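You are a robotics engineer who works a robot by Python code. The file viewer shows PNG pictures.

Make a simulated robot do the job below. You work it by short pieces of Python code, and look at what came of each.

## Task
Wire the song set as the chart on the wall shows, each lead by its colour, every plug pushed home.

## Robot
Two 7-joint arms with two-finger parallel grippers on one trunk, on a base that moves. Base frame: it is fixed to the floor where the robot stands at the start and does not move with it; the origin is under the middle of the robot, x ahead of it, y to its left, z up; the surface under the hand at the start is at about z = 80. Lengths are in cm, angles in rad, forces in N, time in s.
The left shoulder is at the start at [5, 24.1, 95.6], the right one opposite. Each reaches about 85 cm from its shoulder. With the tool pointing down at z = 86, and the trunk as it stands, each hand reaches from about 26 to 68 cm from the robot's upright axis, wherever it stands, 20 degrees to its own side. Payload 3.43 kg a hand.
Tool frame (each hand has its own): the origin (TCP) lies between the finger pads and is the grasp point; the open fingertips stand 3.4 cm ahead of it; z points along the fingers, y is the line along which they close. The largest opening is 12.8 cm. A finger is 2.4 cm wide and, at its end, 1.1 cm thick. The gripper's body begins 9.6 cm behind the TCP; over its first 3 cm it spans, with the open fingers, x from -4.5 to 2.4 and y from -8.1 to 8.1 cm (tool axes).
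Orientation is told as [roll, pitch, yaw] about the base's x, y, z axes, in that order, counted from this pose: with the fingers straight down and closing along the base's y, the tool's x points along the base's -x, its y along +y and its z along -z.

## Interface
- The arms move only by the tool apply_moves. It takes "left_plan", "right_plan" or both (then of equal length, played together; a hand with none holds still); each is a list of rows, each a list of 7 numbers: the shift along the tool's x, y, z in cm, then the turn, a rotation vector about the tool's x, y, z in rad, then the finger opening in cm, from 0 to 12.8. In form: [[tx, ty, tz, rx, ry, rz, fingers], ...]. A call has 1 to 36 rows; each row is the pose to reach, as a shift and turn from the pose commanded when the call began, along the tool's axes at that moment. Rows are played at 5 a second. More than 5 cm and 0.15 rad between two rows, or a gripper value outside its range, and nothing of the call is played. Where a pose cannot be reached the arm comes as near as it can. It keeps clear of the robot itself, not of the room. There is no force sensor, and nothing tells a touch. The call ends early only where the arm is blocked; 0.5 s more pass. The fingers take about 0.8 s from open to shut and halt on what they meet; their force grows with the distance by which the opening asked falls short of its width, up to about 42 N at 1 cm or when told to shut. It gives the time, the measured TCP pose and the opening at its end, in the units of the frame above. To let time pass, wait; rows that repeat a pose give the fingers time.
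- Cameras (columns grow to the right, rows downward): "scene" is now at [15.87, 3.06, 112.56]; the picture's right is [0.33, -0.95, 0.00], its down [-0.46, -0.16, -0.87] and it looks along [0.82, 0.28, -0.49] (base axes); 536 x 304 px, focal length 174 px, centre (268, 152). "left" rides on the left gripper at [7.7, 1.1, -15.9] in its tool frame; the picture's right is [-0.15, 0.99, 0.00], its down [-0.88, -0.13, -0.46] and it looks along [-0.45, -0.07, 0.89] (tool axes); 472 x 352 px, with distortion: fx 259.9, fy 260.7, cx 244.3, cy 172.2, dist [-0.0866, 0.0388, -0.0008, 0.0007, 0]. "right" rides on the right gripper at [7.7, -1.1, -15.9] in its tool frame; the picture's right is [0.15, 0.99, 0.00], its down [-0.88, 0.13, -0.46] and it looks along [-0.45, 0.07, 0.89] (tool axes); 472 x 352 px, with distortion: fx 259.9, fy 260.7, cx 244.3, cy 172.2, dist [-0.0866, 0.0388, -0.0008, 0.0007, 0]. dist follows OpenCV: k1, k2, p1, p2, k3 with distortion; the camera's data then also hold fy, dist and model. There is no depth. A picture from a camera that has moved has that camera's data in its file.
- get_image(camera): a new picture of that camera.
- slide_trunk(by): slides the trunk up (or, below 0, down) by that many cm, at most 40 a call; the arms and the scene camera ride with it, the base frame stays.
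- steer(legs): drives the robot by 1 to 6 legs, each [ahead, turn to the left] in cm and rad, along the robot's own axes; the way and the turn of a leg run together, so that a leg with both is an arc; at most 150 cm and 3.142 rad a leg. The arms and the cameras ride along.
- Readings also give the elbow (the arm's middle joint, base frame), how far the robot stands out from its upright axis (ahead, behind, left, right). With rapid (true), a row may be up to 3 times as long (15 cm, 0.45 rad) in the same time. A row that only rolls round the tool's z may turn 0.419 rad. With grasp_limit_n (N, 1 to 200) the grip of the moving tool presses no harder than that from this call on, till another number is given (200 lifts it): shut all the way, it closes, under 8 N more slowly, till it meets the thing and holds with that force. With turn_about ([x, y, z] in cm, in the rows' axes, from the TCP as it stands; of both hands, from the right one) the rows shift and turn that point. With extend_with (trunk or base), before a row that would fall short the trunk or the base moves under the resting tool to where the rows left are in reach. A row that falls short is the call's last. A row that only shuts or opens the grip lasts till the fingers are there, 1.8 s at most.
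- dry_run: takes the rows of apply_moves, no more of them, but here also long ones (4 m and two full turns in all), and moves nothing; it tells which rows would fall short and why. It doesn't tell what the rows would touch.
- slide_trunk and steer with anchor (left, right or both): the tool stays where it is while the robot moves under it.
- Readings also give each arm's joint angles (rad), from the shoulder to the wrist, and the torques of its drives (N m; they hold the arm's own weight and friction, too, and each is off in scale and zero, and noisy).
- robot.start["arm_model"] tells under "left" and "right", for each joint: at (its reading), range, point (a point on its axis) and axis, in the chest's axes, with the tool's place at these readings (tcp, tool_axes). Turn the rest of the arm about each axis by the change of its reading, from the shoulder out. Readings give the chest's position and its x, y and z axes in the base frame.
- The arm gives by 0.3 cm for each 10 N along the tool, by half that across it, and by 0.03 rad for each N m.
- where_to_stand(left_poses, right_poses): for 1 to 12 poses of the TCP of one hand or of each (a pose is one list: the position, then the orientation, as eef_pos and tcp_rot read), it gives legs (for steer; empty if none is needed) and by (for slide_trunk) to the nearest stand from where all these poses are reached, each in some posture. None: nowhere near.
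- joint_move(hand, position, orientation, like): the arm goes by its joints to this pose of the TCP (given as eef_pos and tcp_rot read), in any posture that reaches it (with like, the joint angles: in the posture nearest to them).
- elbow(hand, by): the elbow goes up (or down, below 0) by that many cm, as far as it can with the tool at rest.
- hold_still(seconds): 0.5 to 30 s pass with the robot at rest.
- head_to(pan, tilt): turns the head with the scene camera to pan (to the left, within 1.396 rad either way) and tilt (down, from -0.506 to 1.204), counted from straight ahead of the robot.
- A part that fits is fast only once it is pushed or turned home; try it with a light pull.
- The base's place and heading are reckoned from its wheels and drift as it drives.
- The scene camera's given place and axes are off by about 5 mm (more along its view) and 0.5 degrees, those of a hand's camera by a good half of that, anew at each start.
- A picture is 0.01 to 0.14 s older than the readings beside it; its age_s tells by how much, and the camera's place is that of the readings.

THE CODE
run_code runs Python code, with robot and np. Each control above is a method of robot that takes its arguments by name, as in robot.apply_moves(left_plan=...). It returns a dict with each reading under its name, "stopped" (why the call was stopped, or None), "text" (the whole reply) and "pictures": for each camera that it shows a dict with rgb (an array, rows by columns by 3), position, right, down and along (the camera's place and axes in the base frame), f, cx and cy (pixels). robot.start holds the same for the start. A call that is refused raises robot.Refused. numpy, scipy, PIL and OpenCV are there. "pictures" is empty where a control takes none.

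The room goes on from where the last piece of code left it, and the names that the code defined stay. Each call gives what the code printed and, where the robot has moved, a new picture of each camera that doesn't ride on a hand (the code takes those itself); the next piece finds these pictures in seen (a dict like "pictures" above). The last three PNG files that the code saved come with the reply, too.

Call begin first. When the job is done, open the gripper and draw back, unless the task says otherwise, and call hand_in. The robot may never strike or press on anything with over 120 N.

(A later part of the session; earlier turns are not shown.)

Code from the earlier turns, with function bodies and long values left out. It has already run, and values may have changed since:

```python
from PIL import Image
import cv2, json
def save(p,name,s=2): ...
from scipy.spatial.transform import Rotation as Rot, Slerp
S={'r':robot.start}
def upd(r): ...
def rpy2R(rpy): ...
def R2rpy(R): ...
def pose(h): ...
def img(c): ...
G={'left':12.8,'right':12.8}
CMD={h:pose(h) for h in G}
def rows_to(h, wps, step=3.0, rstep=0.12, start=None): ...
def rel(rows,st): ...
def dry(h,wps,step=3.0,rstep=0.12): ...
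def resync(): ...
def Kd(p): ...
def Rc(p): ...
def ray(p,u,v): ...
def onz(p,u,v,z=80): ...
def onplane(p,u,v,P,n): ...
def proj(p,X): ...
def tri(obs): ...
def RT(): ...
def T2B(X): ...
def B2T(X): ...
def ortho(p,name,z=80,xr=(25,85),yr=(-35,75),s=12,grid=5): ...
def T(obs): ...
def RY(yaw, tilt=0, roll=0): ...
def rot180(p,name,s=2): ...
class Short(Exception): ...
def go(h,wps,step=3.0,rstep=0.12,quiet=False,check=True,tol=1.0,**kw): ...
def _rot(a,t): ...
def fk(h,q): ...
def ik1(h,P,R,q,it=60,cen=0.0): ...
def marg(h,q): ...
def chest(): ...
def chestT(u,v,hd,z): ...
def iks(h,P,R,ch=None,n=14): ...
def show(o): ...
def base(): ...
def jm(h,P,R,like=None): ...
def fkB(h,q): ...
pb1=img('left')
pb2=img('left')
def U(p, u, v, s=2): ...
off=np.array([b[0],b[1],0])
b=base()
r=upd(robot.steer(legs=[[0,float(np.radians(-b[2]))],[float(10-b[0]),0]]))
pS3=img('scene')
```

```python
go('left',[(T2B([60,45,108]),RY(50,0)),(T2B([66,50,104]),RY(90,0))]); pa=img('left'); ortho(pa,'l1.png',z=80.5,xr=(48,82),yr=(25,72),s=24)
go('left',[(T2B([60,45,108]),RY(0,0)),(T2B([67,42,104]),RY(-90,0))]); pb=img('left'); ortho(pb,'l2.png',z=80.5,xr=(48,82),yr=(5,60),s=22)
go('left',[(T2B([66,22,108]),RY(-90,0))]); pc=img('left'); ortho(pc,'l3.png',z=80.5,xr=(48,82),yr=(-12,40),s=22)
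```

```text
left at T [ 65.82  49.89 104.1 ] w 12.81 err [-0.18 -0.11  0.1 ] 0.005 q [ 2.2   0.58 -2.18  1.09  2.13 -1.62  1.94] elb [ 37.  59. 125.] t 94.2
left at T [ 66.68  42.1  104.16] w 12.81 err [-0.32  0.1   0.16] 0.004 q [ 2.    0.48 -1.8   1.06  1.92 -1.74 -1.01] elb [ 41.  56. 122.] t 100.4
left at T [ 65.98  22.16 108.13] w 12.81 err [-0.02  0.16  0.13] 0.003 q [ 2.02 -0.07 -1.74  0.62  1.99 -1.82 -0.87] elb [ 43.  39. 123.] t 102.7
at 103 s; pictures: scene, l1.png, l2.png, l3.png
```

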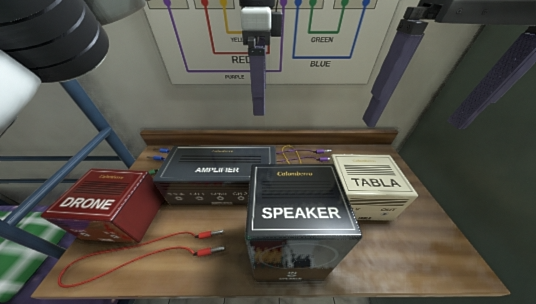

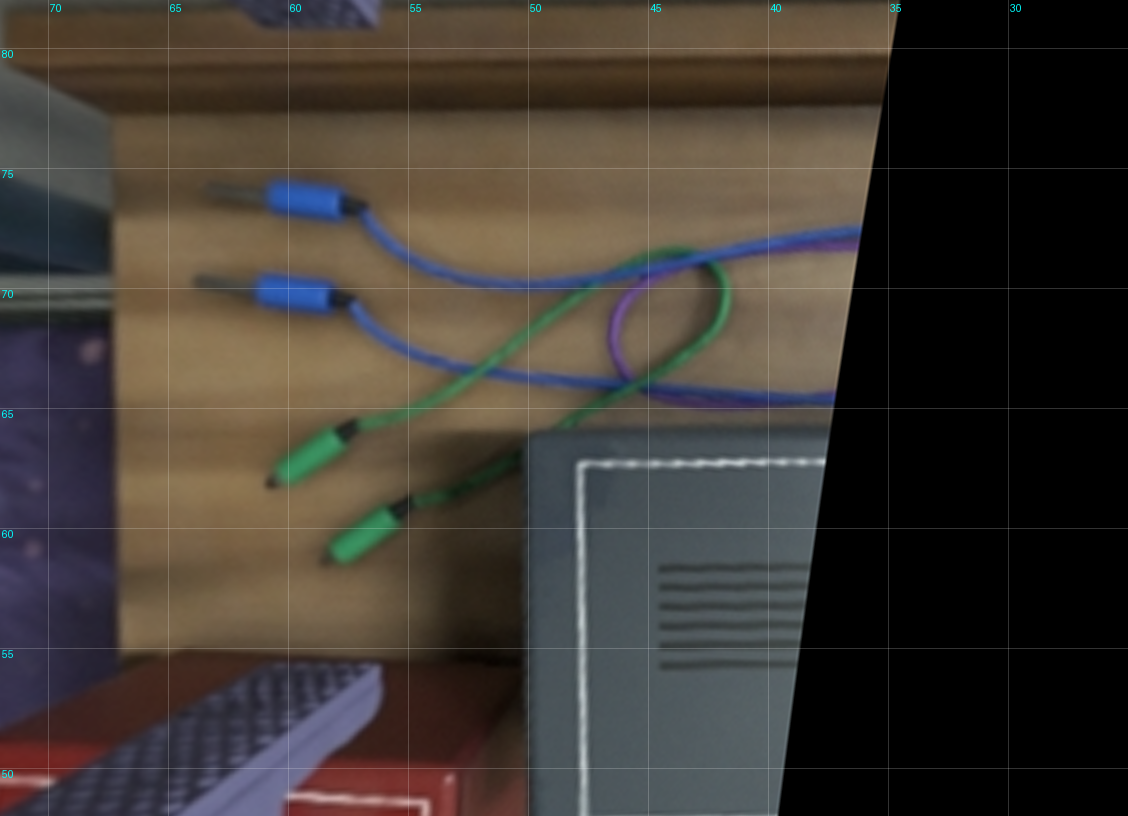

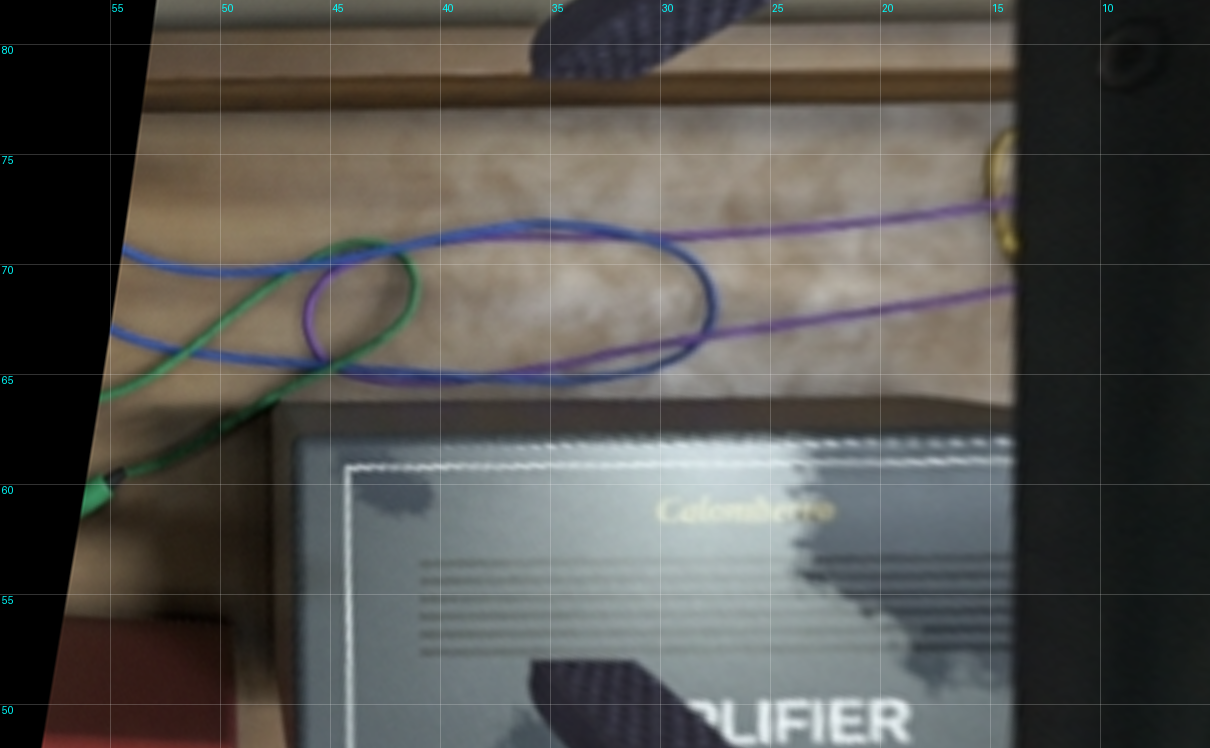

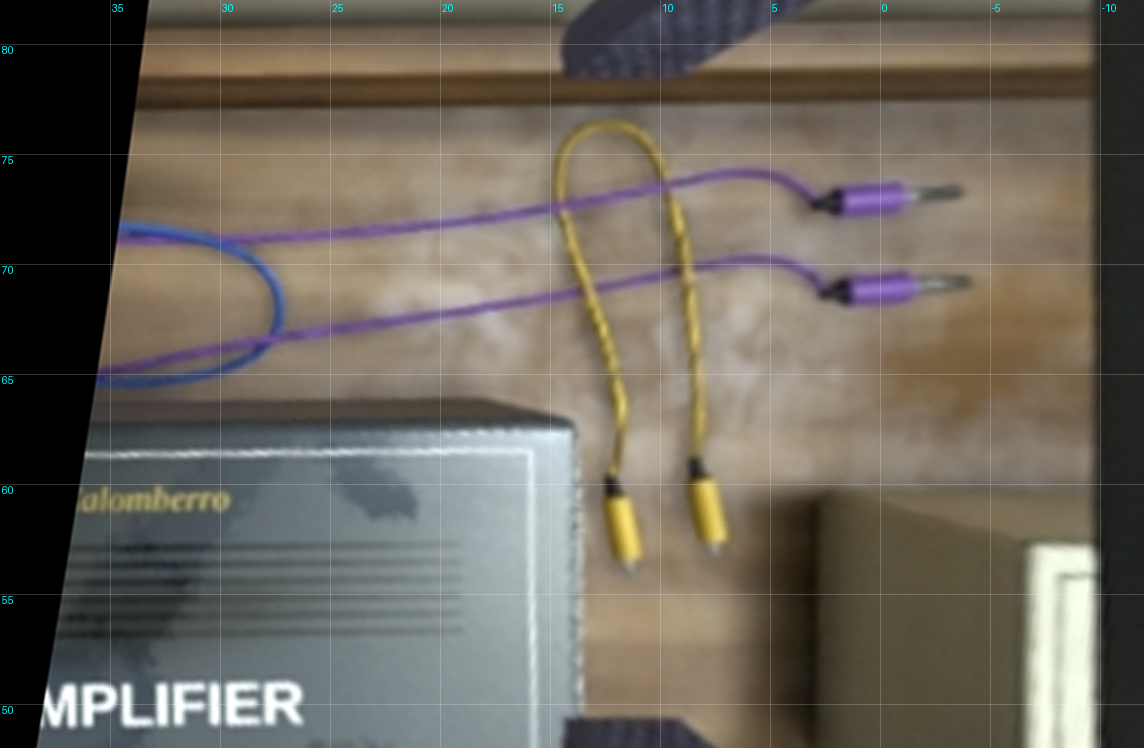

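```python
def look(h,tgt,yaw,tilt,roll,dist):
    # pose so that the camera looks at tgt (table frame) from dist, tgt seen a little above the picture's centre
    R=RY(yaw,tilt,roll); s=1 if h=='left' else -1
    cam=np.array([7.7,1.1*s,-15.9]); d=np.array([-0.27,-0.04*s,0.96]); d/=np.linalg.norm(d)
    return T2B(tgt)-R@(cam+d*dist),R
CAL={'left':[pa,pb,pc],'right':[]}; MOUNT={'left':[],'right':[]}
def shot(h):
    p=img(h); P,R=pose(h); MOUNT[h].append((R.T@(p['position']-P),R.T@Rc(p))); return p
views=[([54,42,90],-90,0,0,32),([54,42,90],-130,10,0,33),([54,44,90],-60,15,0,30),([54,42,90],-30,5,10,32),([55,42,90],0,0,0,30),([55,42,90],0,15,-15,31),([54,46,90],40,10,0,30),([52,48,90],75,10,0,31),([52,48,90],110,0,0,32),([52,46,90],30,-10,0,32)]
for v in views:
    P,R=look('left',*v); print(np.round(B2T(P),1),end=' ')
print()
for v in views:
    P,R=look('left',*v)
    try: go('left',[(P,R)]); CAL['left'].append(shot('left'))
    except Short as e: print(v,e)
def sheet(ps,name,cols=4):
    H,W=ps[0]['rgb'].shape[:2]; n=len(ps); im=np.zeros((H*((n+cols-1)//cols),W*cols,3),np.uint8)
    for i,p in enumerate(ps): im[i//cols*H:(i//cols+1)*H,i%cols*W:(i%cols+1)*W]=p['rgb'][::-1,::-1]
    Image.fromarray(im).save(name)
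sheet(CAL['left'][1:],'l1.png')
```

```text
[ 54.2  43.  104.9] [ 56.7  44.9 105.4] [ 52.2  47.3 102.4] [ 50.9  41.1 104.5] [ 54.6  42.1 103. ] [ 50.7  45.6 102.8] [ 51.9  44.4 102.7] [ 51.1  45.  103.6] [ 52.2  47.  104.9] [ 53.3  47.  104.8] 
left at T [ 54.03  42.92 105.02] w 12.81 err [-0.16 -0.03  0.14] 0.007 q [ 2.14  0.81 -1.75  1.7   1.98 -1.75 -0.67] elb [ 34.  65. 123.] t 105.0
left at T [ 56.51  44.8  105.7 ] w 12.81 err [-0.2  -0.09  0.31] 0.002 q [ 2.02  0.8  -1.65  1.45  2.03 -1.84 -1.54] elb [ 36.  65. 120.] t 106.7
left at T [ 52.1   47.28 102.53] w 12.81 err [-0.11 -0.03  0.12] 0.002 q [ 2.15  1.17 -1.78  1.92  1.97 -1.56 -0.27] elb [ 27.  71. 118.] t 109.3
left at T [ 50.72  41.04 104.92] w 12.81 err [-0.14 -0.02  0.37] 0.011 q [ 2.28  0.81 -1.82  1.98  1.92 -1.67  0.58] elb [ 32.  65. 125.] t 110.8
left at T [ 54.42  42.13 103.29] w 12.81 err [-0.16  0.02  0.33] 0.005 q [ 2.2   0.78 -1.89  1.73  2.01 -1.65  0.89] elb [ 34.  64. 123.] t 112.2
left at T [ 50.53  45.58 103.09] w 12.81 err [-0.2   0.    0.31] 0.005 q [ 2.25  1.25 -1.82  2.1   1.91 -1.44  0.9 ] elb [ 24.  72. 117.] t 114.0
left at T [ 51.79  44.29 102.91] w 12.81 err [-0.11 -0.07  0.22] 0.005 q [ 2.29  0.88 -1.92  1.96  1.89 -1.64  1.7 ] elb [ 31.  66. 124.] t 115.8
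left at T [ 50.92  45.13 103.75] w 12.81 err [-0.14  0.08  0.16] 0.008 q [ 2.36  0.81 -2.01  1.89  1.98 -1.69  2.27] elb [ 31.  65. 126.] t 117.3
left at T [ 51.98  47.08 105.05] w 12.81 err [-0.18  0.04  0.17] 0.005 q [ 2.39  0.9  -2.06  1.78  2.08 -1.66  2.7 ] elb [ 30.  67. 125.] t 119.1
left at T [ 53.31  47.12 105.04] w 12.81 err [-0.02  0.14  0.22] 0.004 q [ 2.18  0.87 -1.87  1.57  2.12 -1.81  1.24] elb [ 33.  66. 122.] t 121.9
at 122 s; pictures: scene, l1.png
```

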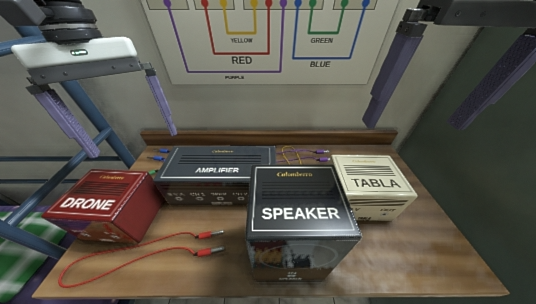

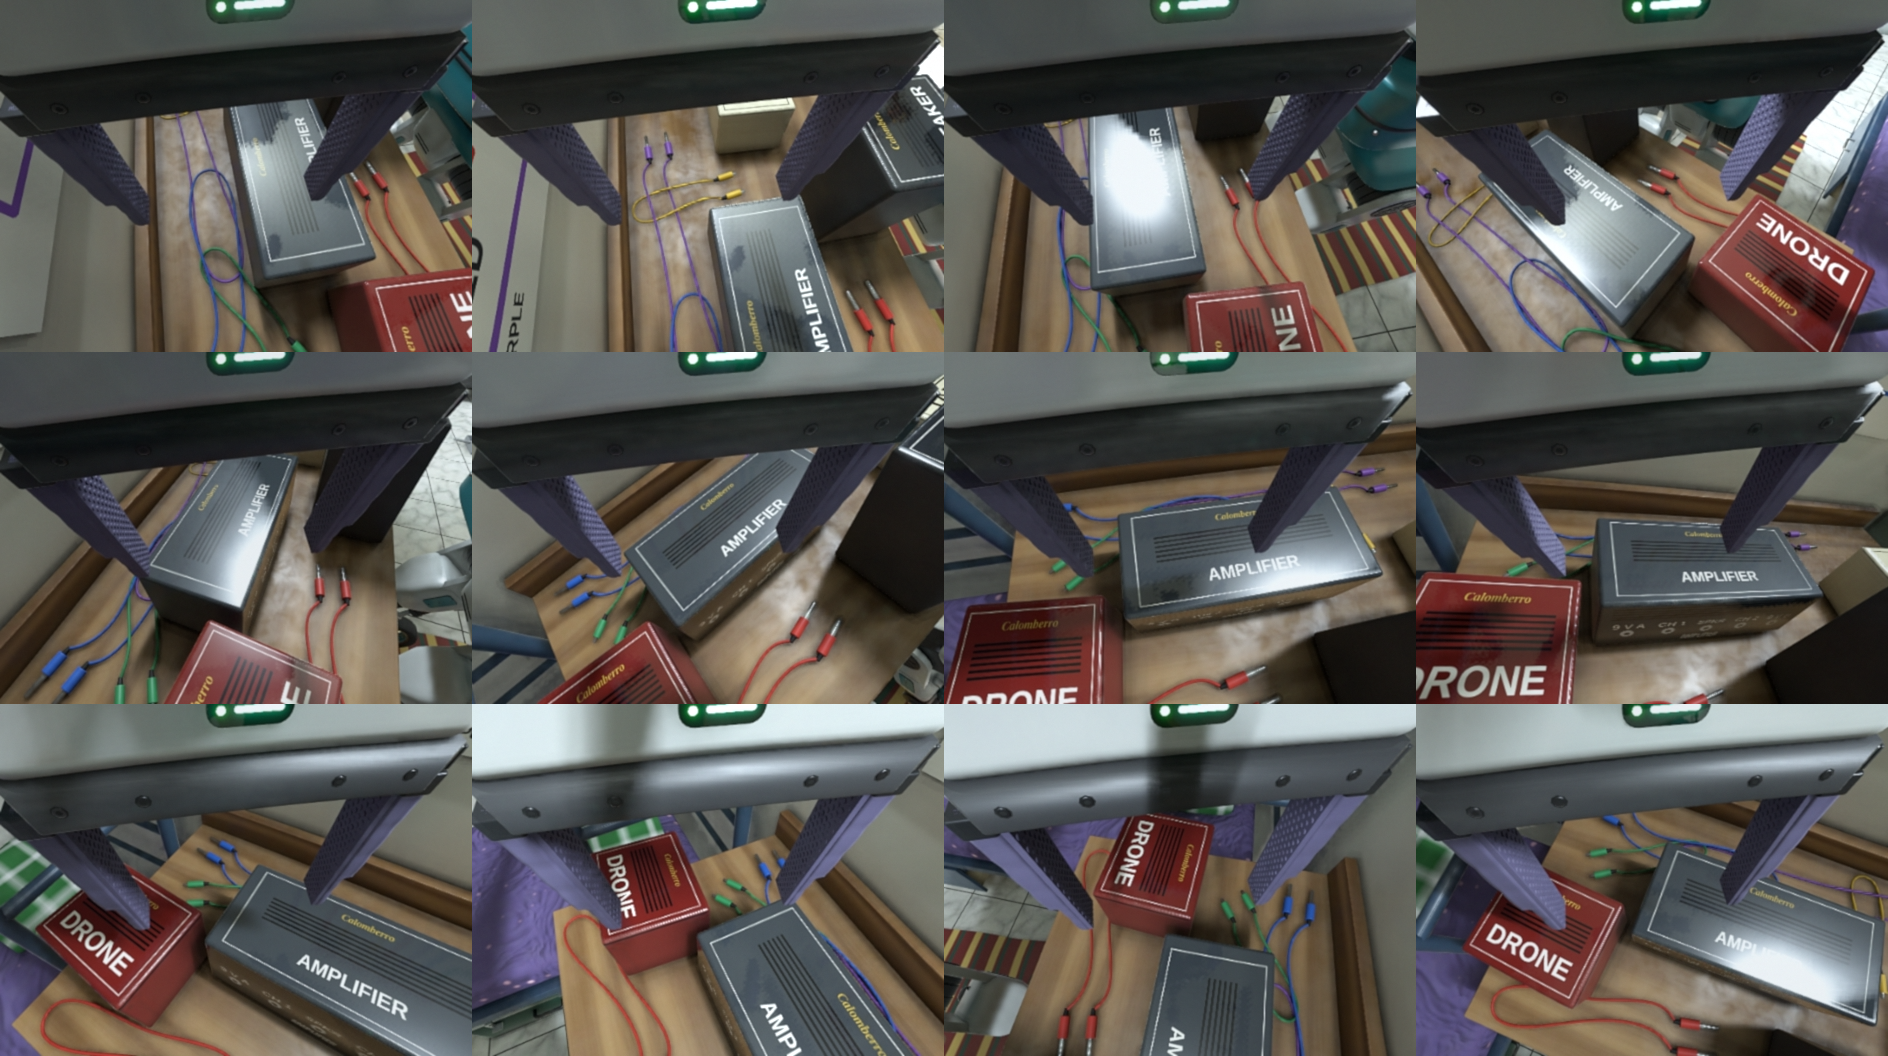

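```python
views=[([56,2,90],0,0,0,36),([56,2,90],35,5,0,36),([57,3,90],75,0,0,36),([57,4,90],120,0,0,36),([57,2,90],50,-10,0,37),([57,2,90],0,12,-15,37),([57,0,90],-40,8,0,36),([56,0,90],-80,8,0,37),([56,0,90],-110,0,0,36),([57,2,90],-10,-8,5,37)]
for v in views:
    P,R=look('right',*v); print(np.round(B2T(P),1),end=' ')
print()
for v in views:
    P,R=look('right',*v)
    try: r=go('right',[(P,R)]); CAL['right'].append(shot('right'))
    except Short as e: print(v,e)
    if B2T(r['right_elbow'])[1]<-25.5: print('elbow near'); break
sheet(CAL['right'],'r1.png')
```

```text
[ 54.    1.7 108.7] [ 53.2  -0.4 108.5] [ 56.8   0.9 108.7] [ 58.3   2.4 108.7] [ 58.    2.6 109.8] [ 50.6   6.5 108.2] [ 53.2   2.7 108.3] [ 54.7   4.9 109.2] [ 56.4   2.  108.7] [ 57.1  -0.2 109.7] 
right at T [ 53.85   1.64 108.79] w 12.79 err [-0.11 -0.01  0.06] 0.004 q [ 2.37  0.6  -1.98  1.6   2.21 -1.64  0.9 ] elb [ 34. -21. 129.] t 123.0
right at T [ 53.2   -0.32 108.54] w 12.79 err [0.01 0.06 0.06] 0.004 q [ 2.34  0.74 -1.89  1.73  2.12 -1.63  0.31] elb [ 32. -24. 127.] t 124.6
right at T [ 56.64   0.77 108.71] w 12.79 err [-0.16 -0.17 -0.02] 0.004 q [ 2.2   0.6  -1.79  1.49  2.07 -1.76 -0.44] elb [ 36. -20. 126.] t 126.1
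right at T [ 58.05   2.42 108.9 ] w 12.79 err [-0.27  0.02  0.17] 0.007 q [ 2.12  0.54 -1.7   1.41  2.01 -1.8  -1.21] elb [ 38. -19. 125.] t 127.9
right at T [ 57.9    2.66 109.77] w 12.79 err [-0.13  0.03 -0.02] 0.006 q [ 2.22  0.38 -1.9   1.23  2.14 -1.88 -0.08] elb [ 39. -14. 128.] t 130.6
right at T [ 50.45   6.47 108.41] w 12.79 err [-0.2  -0.02  0.17] 0.008 q [ 2.51  0.38 -2.    1.83  2.11 -1.57  1.18] elb [ 33. -14. 134.] t 132.6
right at T [ 52.97   2.62 108.47] w 12.79 err [-0.27 -0.09  0.21] 0.006 q [ 2.54  0.52 -2.14  1.73  2.23 -1.5   1.64] elb [ 32. -18. 133.] t 134.4
right at T [ 54.64   4.8  109.3 ] w 12.79 err [-0.11 -0.09  0.12] 0.003 q [ 2.48  0.37 -2.14  1.53  2.3  -1.6   2.28] elb [ 33. -14. 133.] t 136.2
right at T [ 56.27   1.99 108.79] w 12.79 err [-0.11 -0.05  0.06] 0.004 q [ 2.46  0.48 -2.19  1.5   2.33 -1.55  2.68] elb [ 33. -18. 132.] t 137.6
right at T [ 57.05  -0.36 109.97] w 12.79 err [-0.03 -0.2   0.26] 0.005 q [ 2.2   0.6  -1.85  1.33  2.22 -1.8   0.92] elb [ 37. -21. 126.] t 141.0
at 141 s; pictures: scene, r1.png
```

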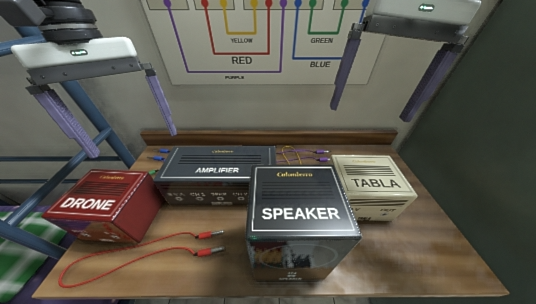

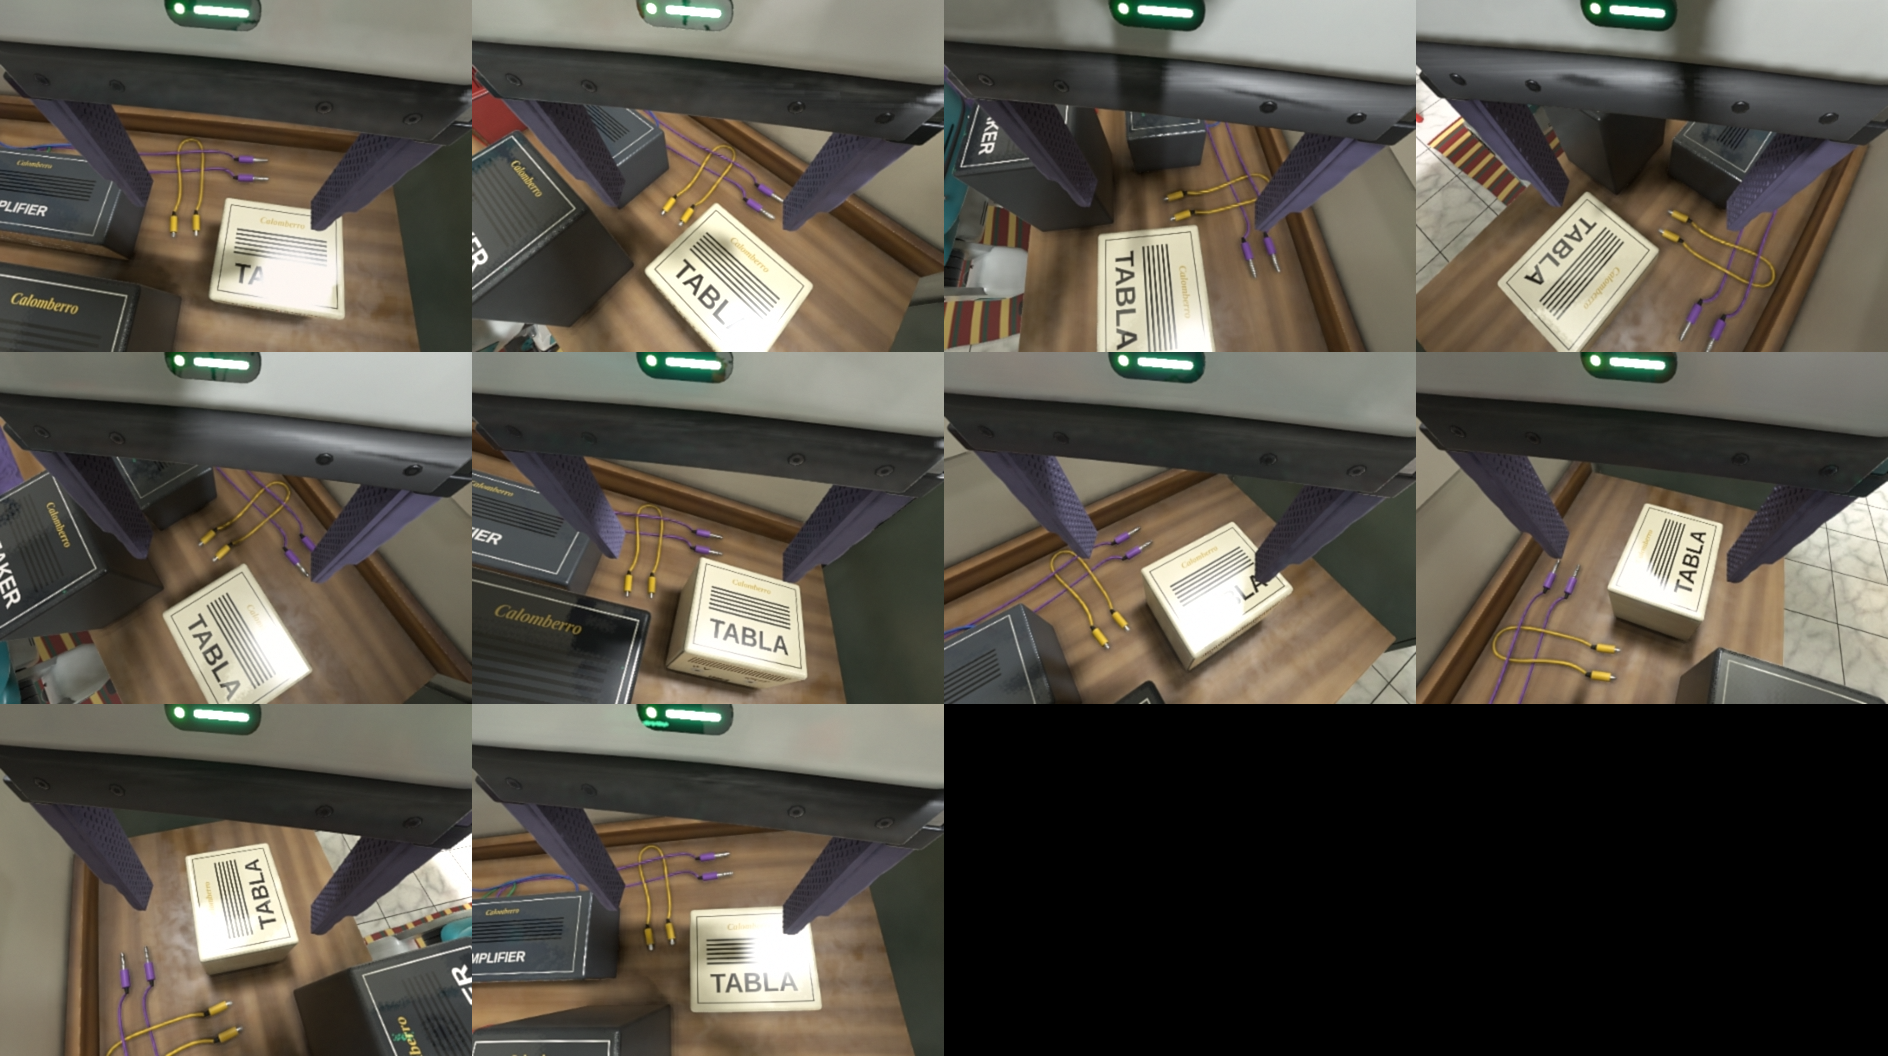

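```python
from scipy.optimize import least_squares
def gmask(h):
    m=np.full((352,472),255,np.uint8)
    if h=='left': pts=np.array([(0,290),(45,250),(95,185),(150,143),(166,146),(174,178),(130,250),(365,222),(318,160),(318,120),(340,120),(380,145),(472,215),(472,352),(0,352)])
    else: pts=np.array([(0,200),(30,195),(95,140),(150,115),(167,116),(167,156),(122,213),(352,240),(314,178),(320,140),(338,140),(385,175),(445,245),(472,260),(472,352),(0,352)])
    cv2.fillPoly(m,[pts.astype(np.int32)],0); return cv2.erode(m,np.ones((7,7),np.uint8))
try: sift=cv2.SIFT_create(contrastThreshold=0.02,enable_precise_upscale=True); PU=0
except Exception as e: sift=cv2.SIFT_create(contrastThreshold=0.02); PU=0.25
print(cv2.__version__,PU)
def feats(p,h):
    g=cv2.cvtColor(p['rgb'],cv2.COLOR_RGB2GRAY); g=cv2.resize(g,None,fx=2,fy=2,interpolation=cv2.INTER_CUBIC)
    k,d=sift.detectAndCompute(g,cv2.resize(gmask(h),None,fx=2,fy=2,interpolation=cv2.INTER_NEAREST))
    uv=(np.array([x.pt for x in k])-PU+0.5)/2-0.5; sz=np.array([x.size for x in k])/2
    K,D=Kd(p); xy=cv2.undistortPoints(uv[:,None,:],K,D)[:,0]; keep=sz<9
    d=np.sqrt(d/d.sum(1,keepdims=True))
    return np.c_[xy,np.ones(len(xy))][keep],d[keep].astype(np.float32)
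def camd(p,x): 
    R=Rc(p); return np.array(p['position'])+R@x[:3],R@Rot.from_rotvec(x[3:6]).as_matrix()
def epi(o1,R1,a,o2,R2,b):
    d1=a@R1.T;d2=b@R2.T; d1/=np.linalg.norm(d1,axis=1)[:,None];d2/=np.linalg.norm(d2,axis=1)[:,None]
    t=o2-o1; n=np.cross(d1,d2); e=n@t
    return 260*e/np.sqrt((np.cross(t,d1)**2).sum(1)+(np.cross(t,d2)**2).sum(1))
DEL={}
for h in G:
    ps=CAL[h]; F=[feats(p,h) for p in ps]; M=[]
    for i in range(len(ps)):
        for j in range(i):
            m=cv2.BFMatcher().knnMatch(F[i][1],F[j][1],k=2); m=[a for a,b in m if a.distance<0.75*b.distance]
            if len(m)<5: continue
            a=F[i][0][[x.queryIdx for x in m]];b=F[j][0][[x.trainIdx for x in m]]
            e=epi(*camd(ps[i],np.zeros(6)),a,*camd(ps[j],np.zeros(6)),b); k=np.abs(e)<5
            if k.sum()>=5: M.append((i,j,a[k],b[k]))
    def res(x):
        C=[camd(p,x) for p in ps]
        return np.r_[np.concatenate([epi(*C[i],a,*C[j],b) for i,j,a,b in M]),x[:3]/0.3*0.5,x[3:]/0.005*0.5]
    s=least_squares(res,np.zeros(6),loss='cauchy',f_scale=0.6,x_scale=[1,1,1,.02,.02,.02])
    print(h,len(M),len(s.fun),'med before',np.median(np.abs(res(np.zeros(6)))),'after',np.median(np.abs(s.fun)),np.round(s.x[:3],3),np.round(np.degrees(s.x[3:]),3))
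    # with per-view noise
    n=len(ps)
    def res2(x):
        C=[camd(p,x[:6]+x[6+6*i:12+6*i]) for i,p in enumerate(ps)]
        w=np.tile([1/0.05]*3+[1/0.001]*3,n)
        e=np.concatenate([epi(*C[i],a,*C[j],b) for i,j,a,b in M]); e=np.sign(e)*np.sqrt(np.log1p((e/0.4)**2))*0.5
        return np.r_[e,x[:3]/0.3,x[3:6]/0.005,x[6:]*w]
    s2=least_squares(res2,np.r_[s.x,np.zeros(6*n)],x_scale=np.tile([1,1,1,.02,.02,.02],n+1))
    cov=np.linalg.inv(s2.jac.T@s2.jac); sd=np.sqrt(np.diag(cov))[:6]
    print('  ',np.round(s2.x[:3],3),np.round(np.degrees(s2.x[3:6]),3),'sd',np.round(sd[:3],3),np.round(np.degrees(sd[3:]),3),'view rms',np.round(s2.x[6:].reshape(-1,6).std(0),4))
    DEL[h]=s2.x[:6]
    print('  mount',np.mean([m[0] for m in MOUNT[h]],0),np.std([m[0] for m in MOUNT[h]],0))
```

```text
4.12.0 0
left 74 2042 med before 1.1473192027928116 after 0.3838765540425165 [ 0.142 -0.333 -0.192] [-0.098  0.092  0.16 ]
   [ 0.138 -0.241 -0.167] [0.071 0.111 0.165] sd [0.03  0.069 0.116] [0.071 0.066 0.094] view rms [0.0372 0.0345 0.0296 0.0004 0.0003 0.0003]
  mount [  7.72778171   1.15752021 -15.82516069] [0.06764881 0.08791726 0.08877051]
right 45 2031 med before 0.7592657658626307 after 0.3448203446878182 [0.15  0.245 0.484] [ 0.339 -0.121  0.653]
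   [0.065 0.188 0.04 ] [0.094 0.093 0.266] sd [0.044 0.088 0.268] [0.085 0.095 0.156] view rms [0.0416 0.0227 0.0161 0.0005 0.0006 0.0004]
  mount [  7.79785785  -1.13182714 -15.78937368] [0.06596577 0.1083316  0.0724698 ]
at 141 s; pictures: none, as the robot has not moved
```

```python
def corr(p,h):
    o,R=camd(p,DEL[h]); q=dict(p); q['position']=o; q['right'],q['down'],q['along']=R[:,0],R[:,1],R[:,2]; q['raw']=(np.array(p['position']),Rc(p)); q['h']=h; return q
MOUNT={'left':[],'right':[]}
def shot(h,wait=0.5):
    if wait: upd(robot.hold_still(seconds=wait))
    p=img(h); P,R=pose(h)
    if wait: MOUNT[h].append((R.T@(p['position']-P),R.T@Rc(p)))
    q=corr(p,h); q['tool']=(P,R); q['w']=S['r'][h+'_gripper_width']; return q
CALC={h:[corr(p,h) for p in CAL[h]] for h in G}
go('left',[(T2B([52,45,108]),RY(0,0))]); go('right',[(T2B([52,-2,110]),RY(0,0))])
r=upd(robot.steer(legs=[[-12,0]])); resync(); print(r['stopped'],base())
JV=[]
for v in [([51,36,84],0,35,0,26),([51,38,84],-20,30,-10,25),([51,40,84],15,25,0,26)]:
    P,R=look('left',*v); print(np.round(B2T(P),1))
```

```text
left at T [ 51.84  45.07 108.3 ] w 12.81 err [-0.16  0.07  0.3 ] 0.002 q [ 2.24  0.87 -1.77  1.72  2.05 -1.82  0.87] elb [ 32.  66. 124.] t 142.5
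right at T [ 51.89  -2.15 110.2 ] w 12.79 err [-0.11 -0.15  0.2 ] 0.004 q [ 2.33  0.74 -1.84  1.67  2.14 -1.77  0.92] elb [ 33. -24. 127.] t 143.4
None [-2.2 19.5 -0.1]
[46.3 35.9 91.8]
[48.3 40.3 91.4]
[47.9 39.1 92.5]
at 145 s; pictures: scene
```

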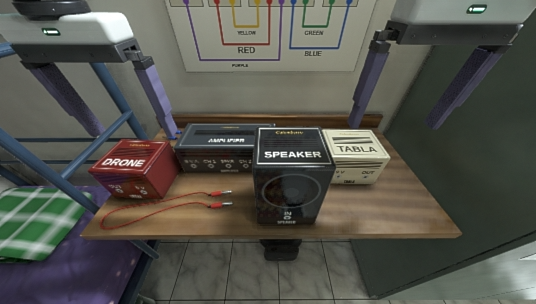

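```python
OBS={'speaker':[[33.8,7.8,80],[46.1,23.1,102.5]],'tabla':[[46.4,-13.4,80],[59,2.7,92.6]],'amp':[[51.2,18.4,80],[63.8,48.8,92.0]],'drone':[[41.2,49.8,80],[53.8,66.2,92.3]],
     'table':[[31,-30,77],[80,67.5,80]],'lip':[[77.3,-30,80],[81,67.5,84.5]],'wall':[[80,-200,0],[100,200,250]],'cupb':[[29.5,-130,0],[81,-34,200]],'ladder':[[42,78,0],[81,86,200]],'bunk':[[-130,78,132],[81,180,160]]}
def boxpts(lo,hi,d=1.0):
    g=[np.linspace(lo[i],hi[i],max(2,int(np.ceil(abs(hi[i]-lo[i])/d))+1)) for i in range(3)]
    I=np.stack(np.meshgrid(*[np.arange(len(a)) for a in g],indexing='ij'),-1).reshape(-1,3)
    k=((I==0)|(I==np.array([len(a)-1 for a in g]))).any(1); I=I[k]
    return np.stack([g[i][I[:,i]] for i in range(3)],1)
_HP={}
def handpts(h,w):
    key=(h,round(w,1))
    if key in _HP: return _HP[key]
    s=1 if h=='left' else -1; D={}
    D['finger']=np.vstack([np.vstack([boxpts([-1.2,k*w/2,1.0],[1.2,k*(w/2+1.15),3.4]),boxpts([-1.45,k*w/2,-9.6],[1.45,k*(w/2+1.8),0.9])]) for k in(1,-1)])
    yb=max(7.3,w/2+1.7)
    D['body']=np.vstack([boxpts([-4.5,-yb,-12.6],[2.4,yb,-9.6],1.5),boxpts([-4.5,-7.5,-15],[3,7.5,-12.6],1.5)])
    a=np.linspace(0,2*np.pi,16,endpoint=False)
    D['wrist']=np.vstack([np.c_[r*np.cos(a),r*np.sin(a),np.full(16,z)] for r,z in[(4.5,-16),(5,-18),(6,-20),(6.5,-23.6),(5.5,-27),(3,-29)]])
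    Rm=np.array([[-0.15*s,0.99,0],[-0.88,-0.13*s,-0.46],[-0.45,-0.07*s,0.89]]).T
    D['cam']=boxpts([-2.3,-2.3,-2.8],[2.3,2.3,0.2],1.2)@Rm.T+[7.7,1.1*s,-15.9]
    _HP[key]=D; return D
def bdist(X,b):
    lo,hi=np.array(b[0]),np.array(b[1]); d=np.maximum(lo-X,X-hi)
    return (np.linalg.norm(np.maximum(d,0),axis=1)+np.minimum(d.max(1),0)).min()
def clear(h,P,R,w,out=None):
    out={} if out is None else out
    for k,X in handpts(h,w).items():
        XT=B2T(X@R.T+P)
        for n,b in OBS.items():
            d=bdist(XT,b); out[(k,n)]=min(out.get((k,n),99),d)
    return out
def pathclear(h,wps,lim=2.0,q0=None,start=None,ch=None,pr=True):
    rows=rows_to(h,wps,1.5,0.08,start); out={}; c,A=ch if ch is not None else chest(); q=np.array(S['r'][h+'_joint angles']) if q0 is None else q0
    gp=S['r'][h+'_gripper_width'] if start is None else rows[0][2]; mm=9
    for P,R,g in rows:
        g=max(g,min(gp,1.4)); clear(h,P,R,g,out)
        q1=ik1(h,A.T@(P-c),A.T@R,q,it=15)
        if q1 is None: mm=-1; continue
        q=q1; mm=min(mm,marg(h,q)); pts=B2T(fk(h,q)[2]@A.T+c); X=np.vstack([np.linspace(pts[3],pts[5],8),np.linspace(pts[1],pts[3],6)])
        for n,b in OBS.items(): out[('arm',n)]=min(out.get(('arm',n),99),bdist(X,b)-5.5)
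    near={k[0]+'-'+k[1]:round(float(v),1) for k,v in out.items() if v<lim}
    if pr: print('near',near,'joint margin %.2f'%mm,'q',np.round(q,2))
    return near
def safe(h,wps,minc=0.8,allow=(),**kw):
    near=pathclear(h,wps,pr=False); bad={k:v for k,v in near.items() if v<minc and k not in allow}
    if bad: raise Short('too near '+str(bad))
    if near and not kw.get('quiet'): print('  near',near)
    return go(h,wps,**kw)
JV=[]
for v in [([51,37,84],0,35,0,28),([51,39,84],-20,30,-10,27),([51,39,84],15,25,0,28)]:
    P,R=look('left',*v)
    try: safe('left',[(P,R)]); JV.append(shot('left'))
    except Short as e: print(v,e)
for i,p in enumerate(JV): rot180(p,f'l{i}.png',3)
print([np.round(m[0],3) for m in MOUNT['left']])
```

```text
left at T [44.69 37.07 93.14] w 12.81 err [-0.08  0.05  0.03] 0.006 q [ 1.98  0.84 -1.95  2.28  1.11 -1.28  1.53] elb [ 23.  65. 119.] t 146.6
([51, 39, 84], -20, 30, -10, 27) too near {'finger-amp': -0.9, 'finger-drone': -0.5}
([51, 39, 84], 15, 25, 0, 28) too near {'finger-amp': 0.2}
[array([  7.686,   1.112, -15.794])]
at 147 s; pictures: scene, l0.png
```

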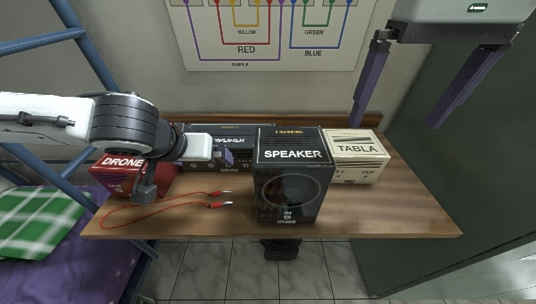

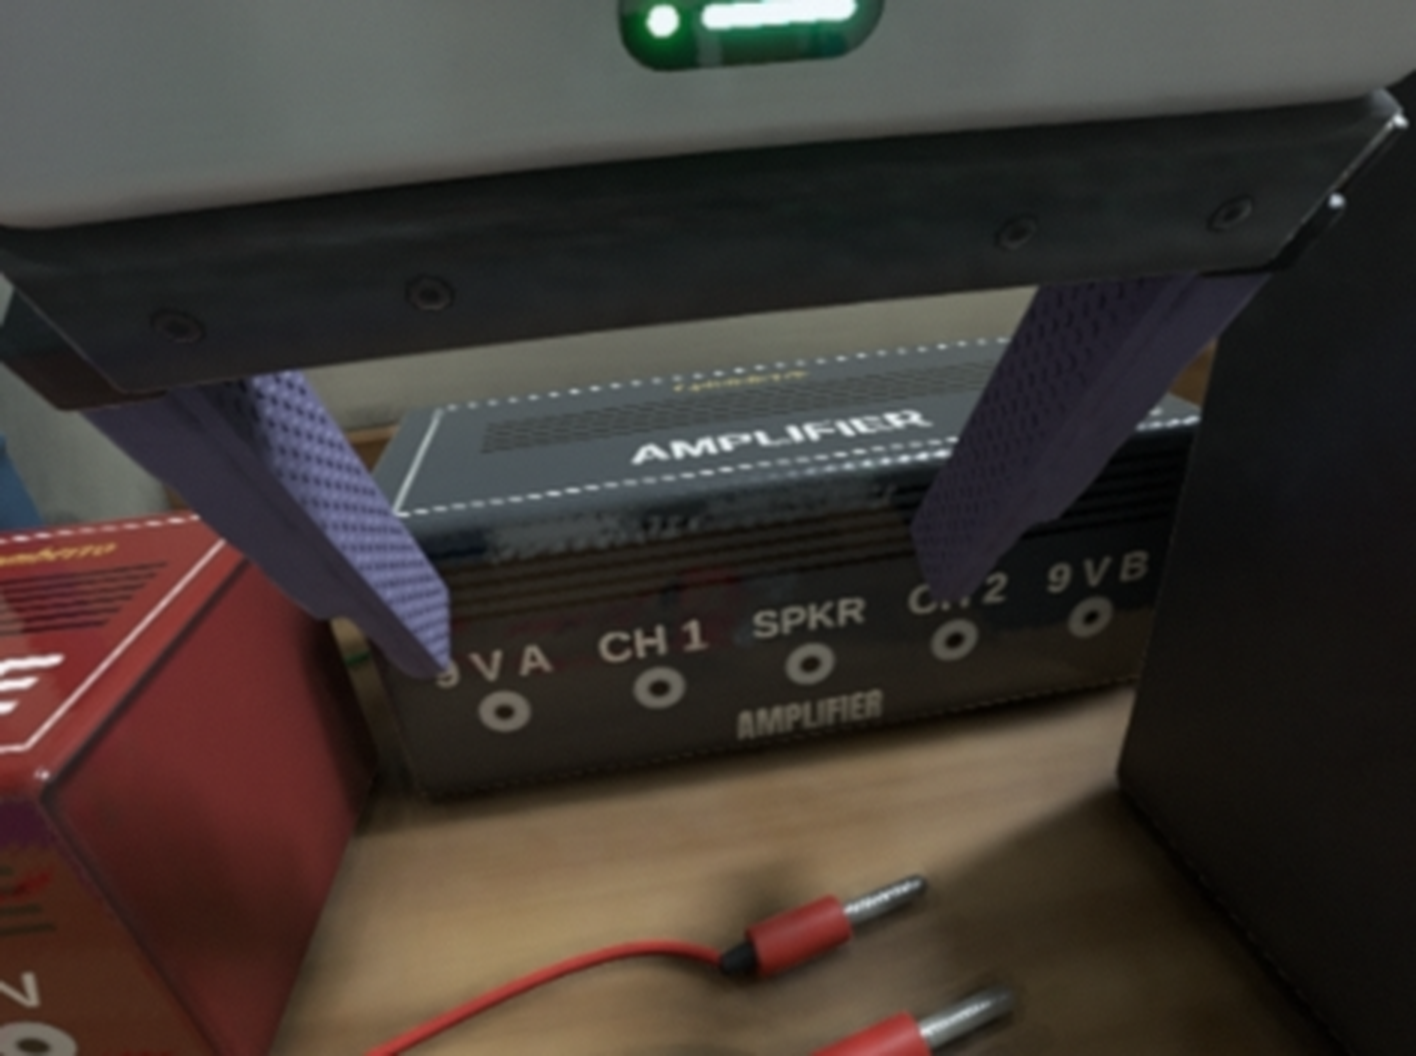

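```python
for P,R,w in [(T2B([41,40,96]),RY(-22,30,-15),12.8),(T2B([43,38,97]),RY(10,22,10),12.8),(T2B([40,37,89]),RY(0,45,0),12.8)]:
    try: safe('left',[(P,R,w)]); JV.append(shot('left'))
    except Short as e: print(e)
def rectify(p,C,n=None,half=(2,2),s=20):
    # picture laid on the upright plane through C (table frame), as seen from the front; n: yaw of the face in deg
    a=np.radians(n or 0); ev=np.array([np.sin(a),-np.cos(a),0]); ez=np.array([0,0,-1.])
    W=int(2*half[0]*s)+1;H=int(2*half[1]*s)+1; jj,ii=np.meshgrid(np.arange(W),np.arange(H))
    X=np.array(C,float)+((jj-W//2)/s)[...,None]*ev+((ii-H//2)/s)[...,None]*ez
    uv=proj(p,T2B(X.reshape(-1,3))).reshape(H,W,2).astype(np.float32)
    return cv2.remap(p['rgb'],uv[...,0],uv[...,1],cv2.INTER_CUBIC),X
ims_=[rectify(p,[51.3,33.5,84],half=(15,3.5),s=40)[0] for p in JV]
Image.fromarray(np.vstack(ims_)).save('l0.png')
```

```text
left at T [40.92 40.1  95.9 ] w 12.81 err [-0.08  0.1  -0.1 ] 0.005 q [ 2.03  1.28 -1.89  2.24  1.66 -1.01  0.66] elb [ 13.  72. 115.] t 148.5
left at T [42.85 37.98 96.95] w 12.81 err [-0.15 -0.02 -0.05] 0.006 q [ 2.14  0.64 -1.94  2.07  1.56 -1.51  1.5 ] elb [ 25.  61. 124.] t 150.6
dry: left hand would fall short: row 5 (row 5: joint 4 at its end (1 is at the shoulder); short by 0.8 cm and 0.052 rad; the last pose is in reach with the trunk moved by 5.0 cm; with extend_with the robot looks for a place from which the rows are in reach)
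at 151 s; pictures: scene, l0.png
```

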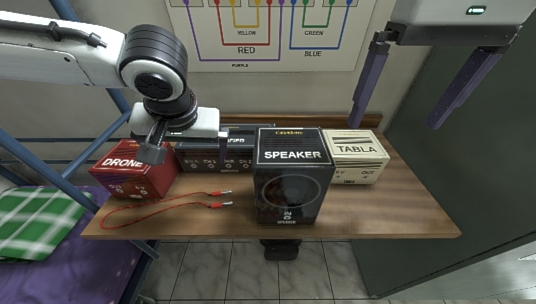

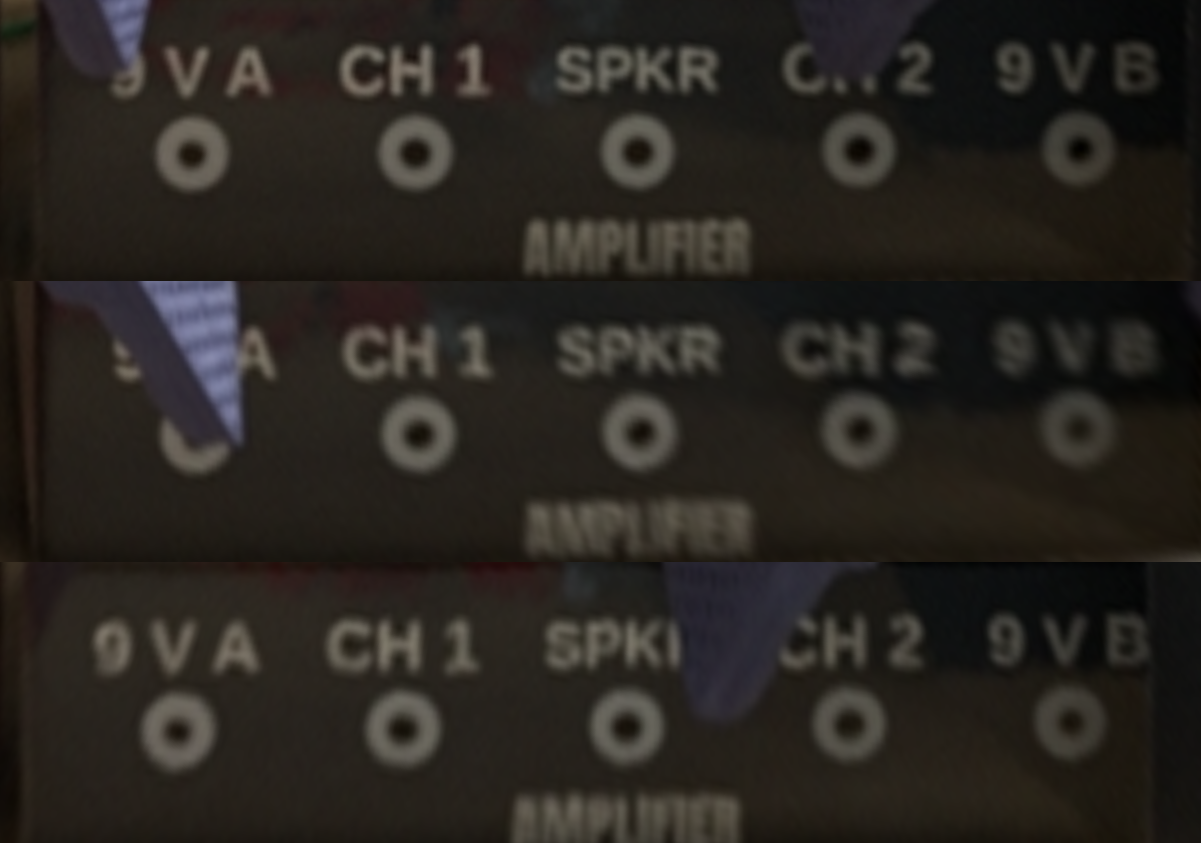

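```python
from scipy.ndimage import gaussian_filter
def ringT(s=20,R=0.9,r=0.36,half=1.15):
    n=int(half*s); y,x=np.mgrid[-n:n+1,-n:n+1]/s; d=np.hypot(x,y)
    return gaussian_filter(((d<R)&(d>r)).astype(np.float32),0.08*s)
def findring(p,C,n=None,search=1.0,s=20,T_=None):
    im,X=rectify(p,C,n,half=(1.15+search,1.15+search),s=s); g=im.astype(np.float32).min(2)
    t=ringT(s) if T_ is None else T_
    m=cv2.matchTemplate(g,t,cv2.TM_CCOEFF_NORMED); i,j=np.unravel_index(m.argmax(),m.shape)
    if not(0<i<m.shape[0]-1 and 0<j<m.shape[1]-1): return None,0
    di=(m[i-1,j]-m[i+1,j])/(2*(m[i-1,j]-2*m[i,j]+m[i+1,j])); dj=(m[i,j-1]-m[i,j+1])/(2*(m[i,j-1]-2*m[i,j]+m[i,j+1]))
    k=t.shape[0]//2; Xc=X[i+k,j+k]+di*(X[1,0]-X[0,0])+dj*(X[0,1]-X[0,0])
    return Xc,float(m.max())
def jacktri(ps,C,n=None,pr=True,thr=0.8,T_=None):
    obs=[];sc=[]
    for p in ps:
        X,s=findring(p,C,n,T_=T_); sc.append(round(s,2))
        if s>thr: obs.append((p,*proj(p,T2B(X))[0]))
    if len(obs)<2: print('few',sc); return None
    X,e=tri(obs)
    if pr: print(np.round(B2T(X),2),e,sc)
    return B2T(X)
for v in [43.6,38.1,32.6,27.1,21.6]: jacktri(JV,[51.3,v,83.7])
for p in JV: print(np.round(B2T(p['position']),1))
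print([np.round(m[0],3) for m in MOUNT['left']]); print([np.round(Rot.from_matrix(MOUNT['left'][0][1].T@m[1]).as_rotvec(),4) for m in MOUNT['left']])
```

```text
[50.05 43.48 84.71] [0.07, 0.07] [0.99, 0.41, 0.98]
[50.71 38.26 84.15] [0.12, 0.08, 0.1] [0.97, 0.97, 0.97]
[50.72 32.84 84.18] [0.12, 0.09, 0.09] [0.97, 0.97, 0.97]
[50.76 27.44 84.19] [0.11, 0.09, 0.08] [0.97, 0.97, 0.98]
[50.77 22.07 84.21] [0.1, 0.09, 0.07] [0.97, 0.95, 0.97]
[ 29.1  38.5 101.5]
[ 28.5  49.2 105. ]
[ 29.7  35.1 108.6]
[array([  7.686,   1.112, -15.794]), array([  7.736,   1.125, -15.89 ]), array([  7.797,   1.31 , -15.714])]
[array([0., 0., 0.]), array([-0.0029,  0.0031, -0.0022]), array([ 0.    ,  0.0026, -0.0001])]
at 151 s; pictures: none, as the robot has not moved
```

```python
TV=[]
for d in [(0,0,0),(0,1.5,0),(-1,1.5,1),(-1,0,1),(-1,-1,0),(0,0,0),(0.3,0.3,0.0),(0,0,0)]:
    safe('left',[(T2B(np.array([43,38,94.5])+d),RY(0,28,0))],quiet=True); p=shot('left'); p['cmd']=CMD['left']; TV.append(p)
Mp=np.mean([m[0] for m in MOUNT['left']],0); MR=Rot.from_matrix([m[1] for m in MOUNT['left']]).mean().as_matrix(); print(Mp,np.std([m[0] for m in MOUNT['left']],0))
def fromtool(p,P,R,h='left'):
    q=dict(p); q['position']=P+R@Mp; A=R@MR; q['right'],q['down'],q['along']=A.T; return corr(q,h)
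for nm,f in [('cam',lambda p:p),('eef',lambda p:fromtool(p,*p['tool'])),('cmd',lambda p:fromtool(p,*p['cmd']))]:
    X=np.array([findring(f(p),[50.72,38.2,84.15])[0] for p in TV]); print(nm,np.round(X[:,1],2),np.round(X[:,2],2),np.round(X.std(0),3))
for p in TV: print(np.round((p['tool'][0]-p['cmd'][0])@RT(),2), np.round((p['raw'][0]-p['raw'][1]@MR.T@Mp-p['cmd'][0])@RT(),2), np.round(Rot.from_matrix(p['raw'][1]@MR.T@p['cmd'][1].T).as_rotvec(),4))
```

```text
[  7.77782494   1.14277134 -15.79187444] [0.0815548 0.0799515 0.1017496]
cam [38.19 38.29 38.3  38.13 38.26 38.31 38.21 38.17] [84.04 83.99 84.11 84.16 84.4  84.07 84.29 84.  ] [0.    0.063 0.136]
eef [38.3  38.26 38.27 38.12 38.17 38.3  38.21 38.3 ] [84.22 84.06 84.09 83.96 84.21 84.27 84.16 84.18] [0.    0.064 0.094]
cmd [38.15 38.16 38.08 38.09 38.18 38.1  38.1  38.12] [84.28 84.38 84.25 84.3  84.18 84.2  84.3  84.36] [0.    0.035 0.066]
[-0.1   0.14  0.06] [-0.1   0.03 -0.11] [ 0.0024  0.0016 -0.0006]
[-0.12  0.09 -0.18] [-0.17  0.11 -0.19] [0.004  0.0018 0.0001]
[ 0.08  0.17 -0.2 ] [ 0.04  0.19 -0.13] [ 0.0041  0.0016 -0.002 ]
[-0.04  0.02 -0.25] [ 0.05  0.04 -0.15] [ 0.0016  0.002  -0.0022]
[ 0.05 -0.02  0.03] [0.14 0.07 0.12] [ 0.0016  0.0012 -0.0003]
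[-0.02  0.2   0.13] [-0.07  0.2  -0.02] [ 0.0028  0.0017 -0.0005]
[-0.1  0.1  0. ] [-0.17  0.09  0.18] [ 0.0046  0.0014 -0.0016]
[-0.11  0.18 -0.04] [-0.15  0.05 -0.19] [ 0.0034  0.0014 -0.002 ]
at 160 s; pictures: scene
```

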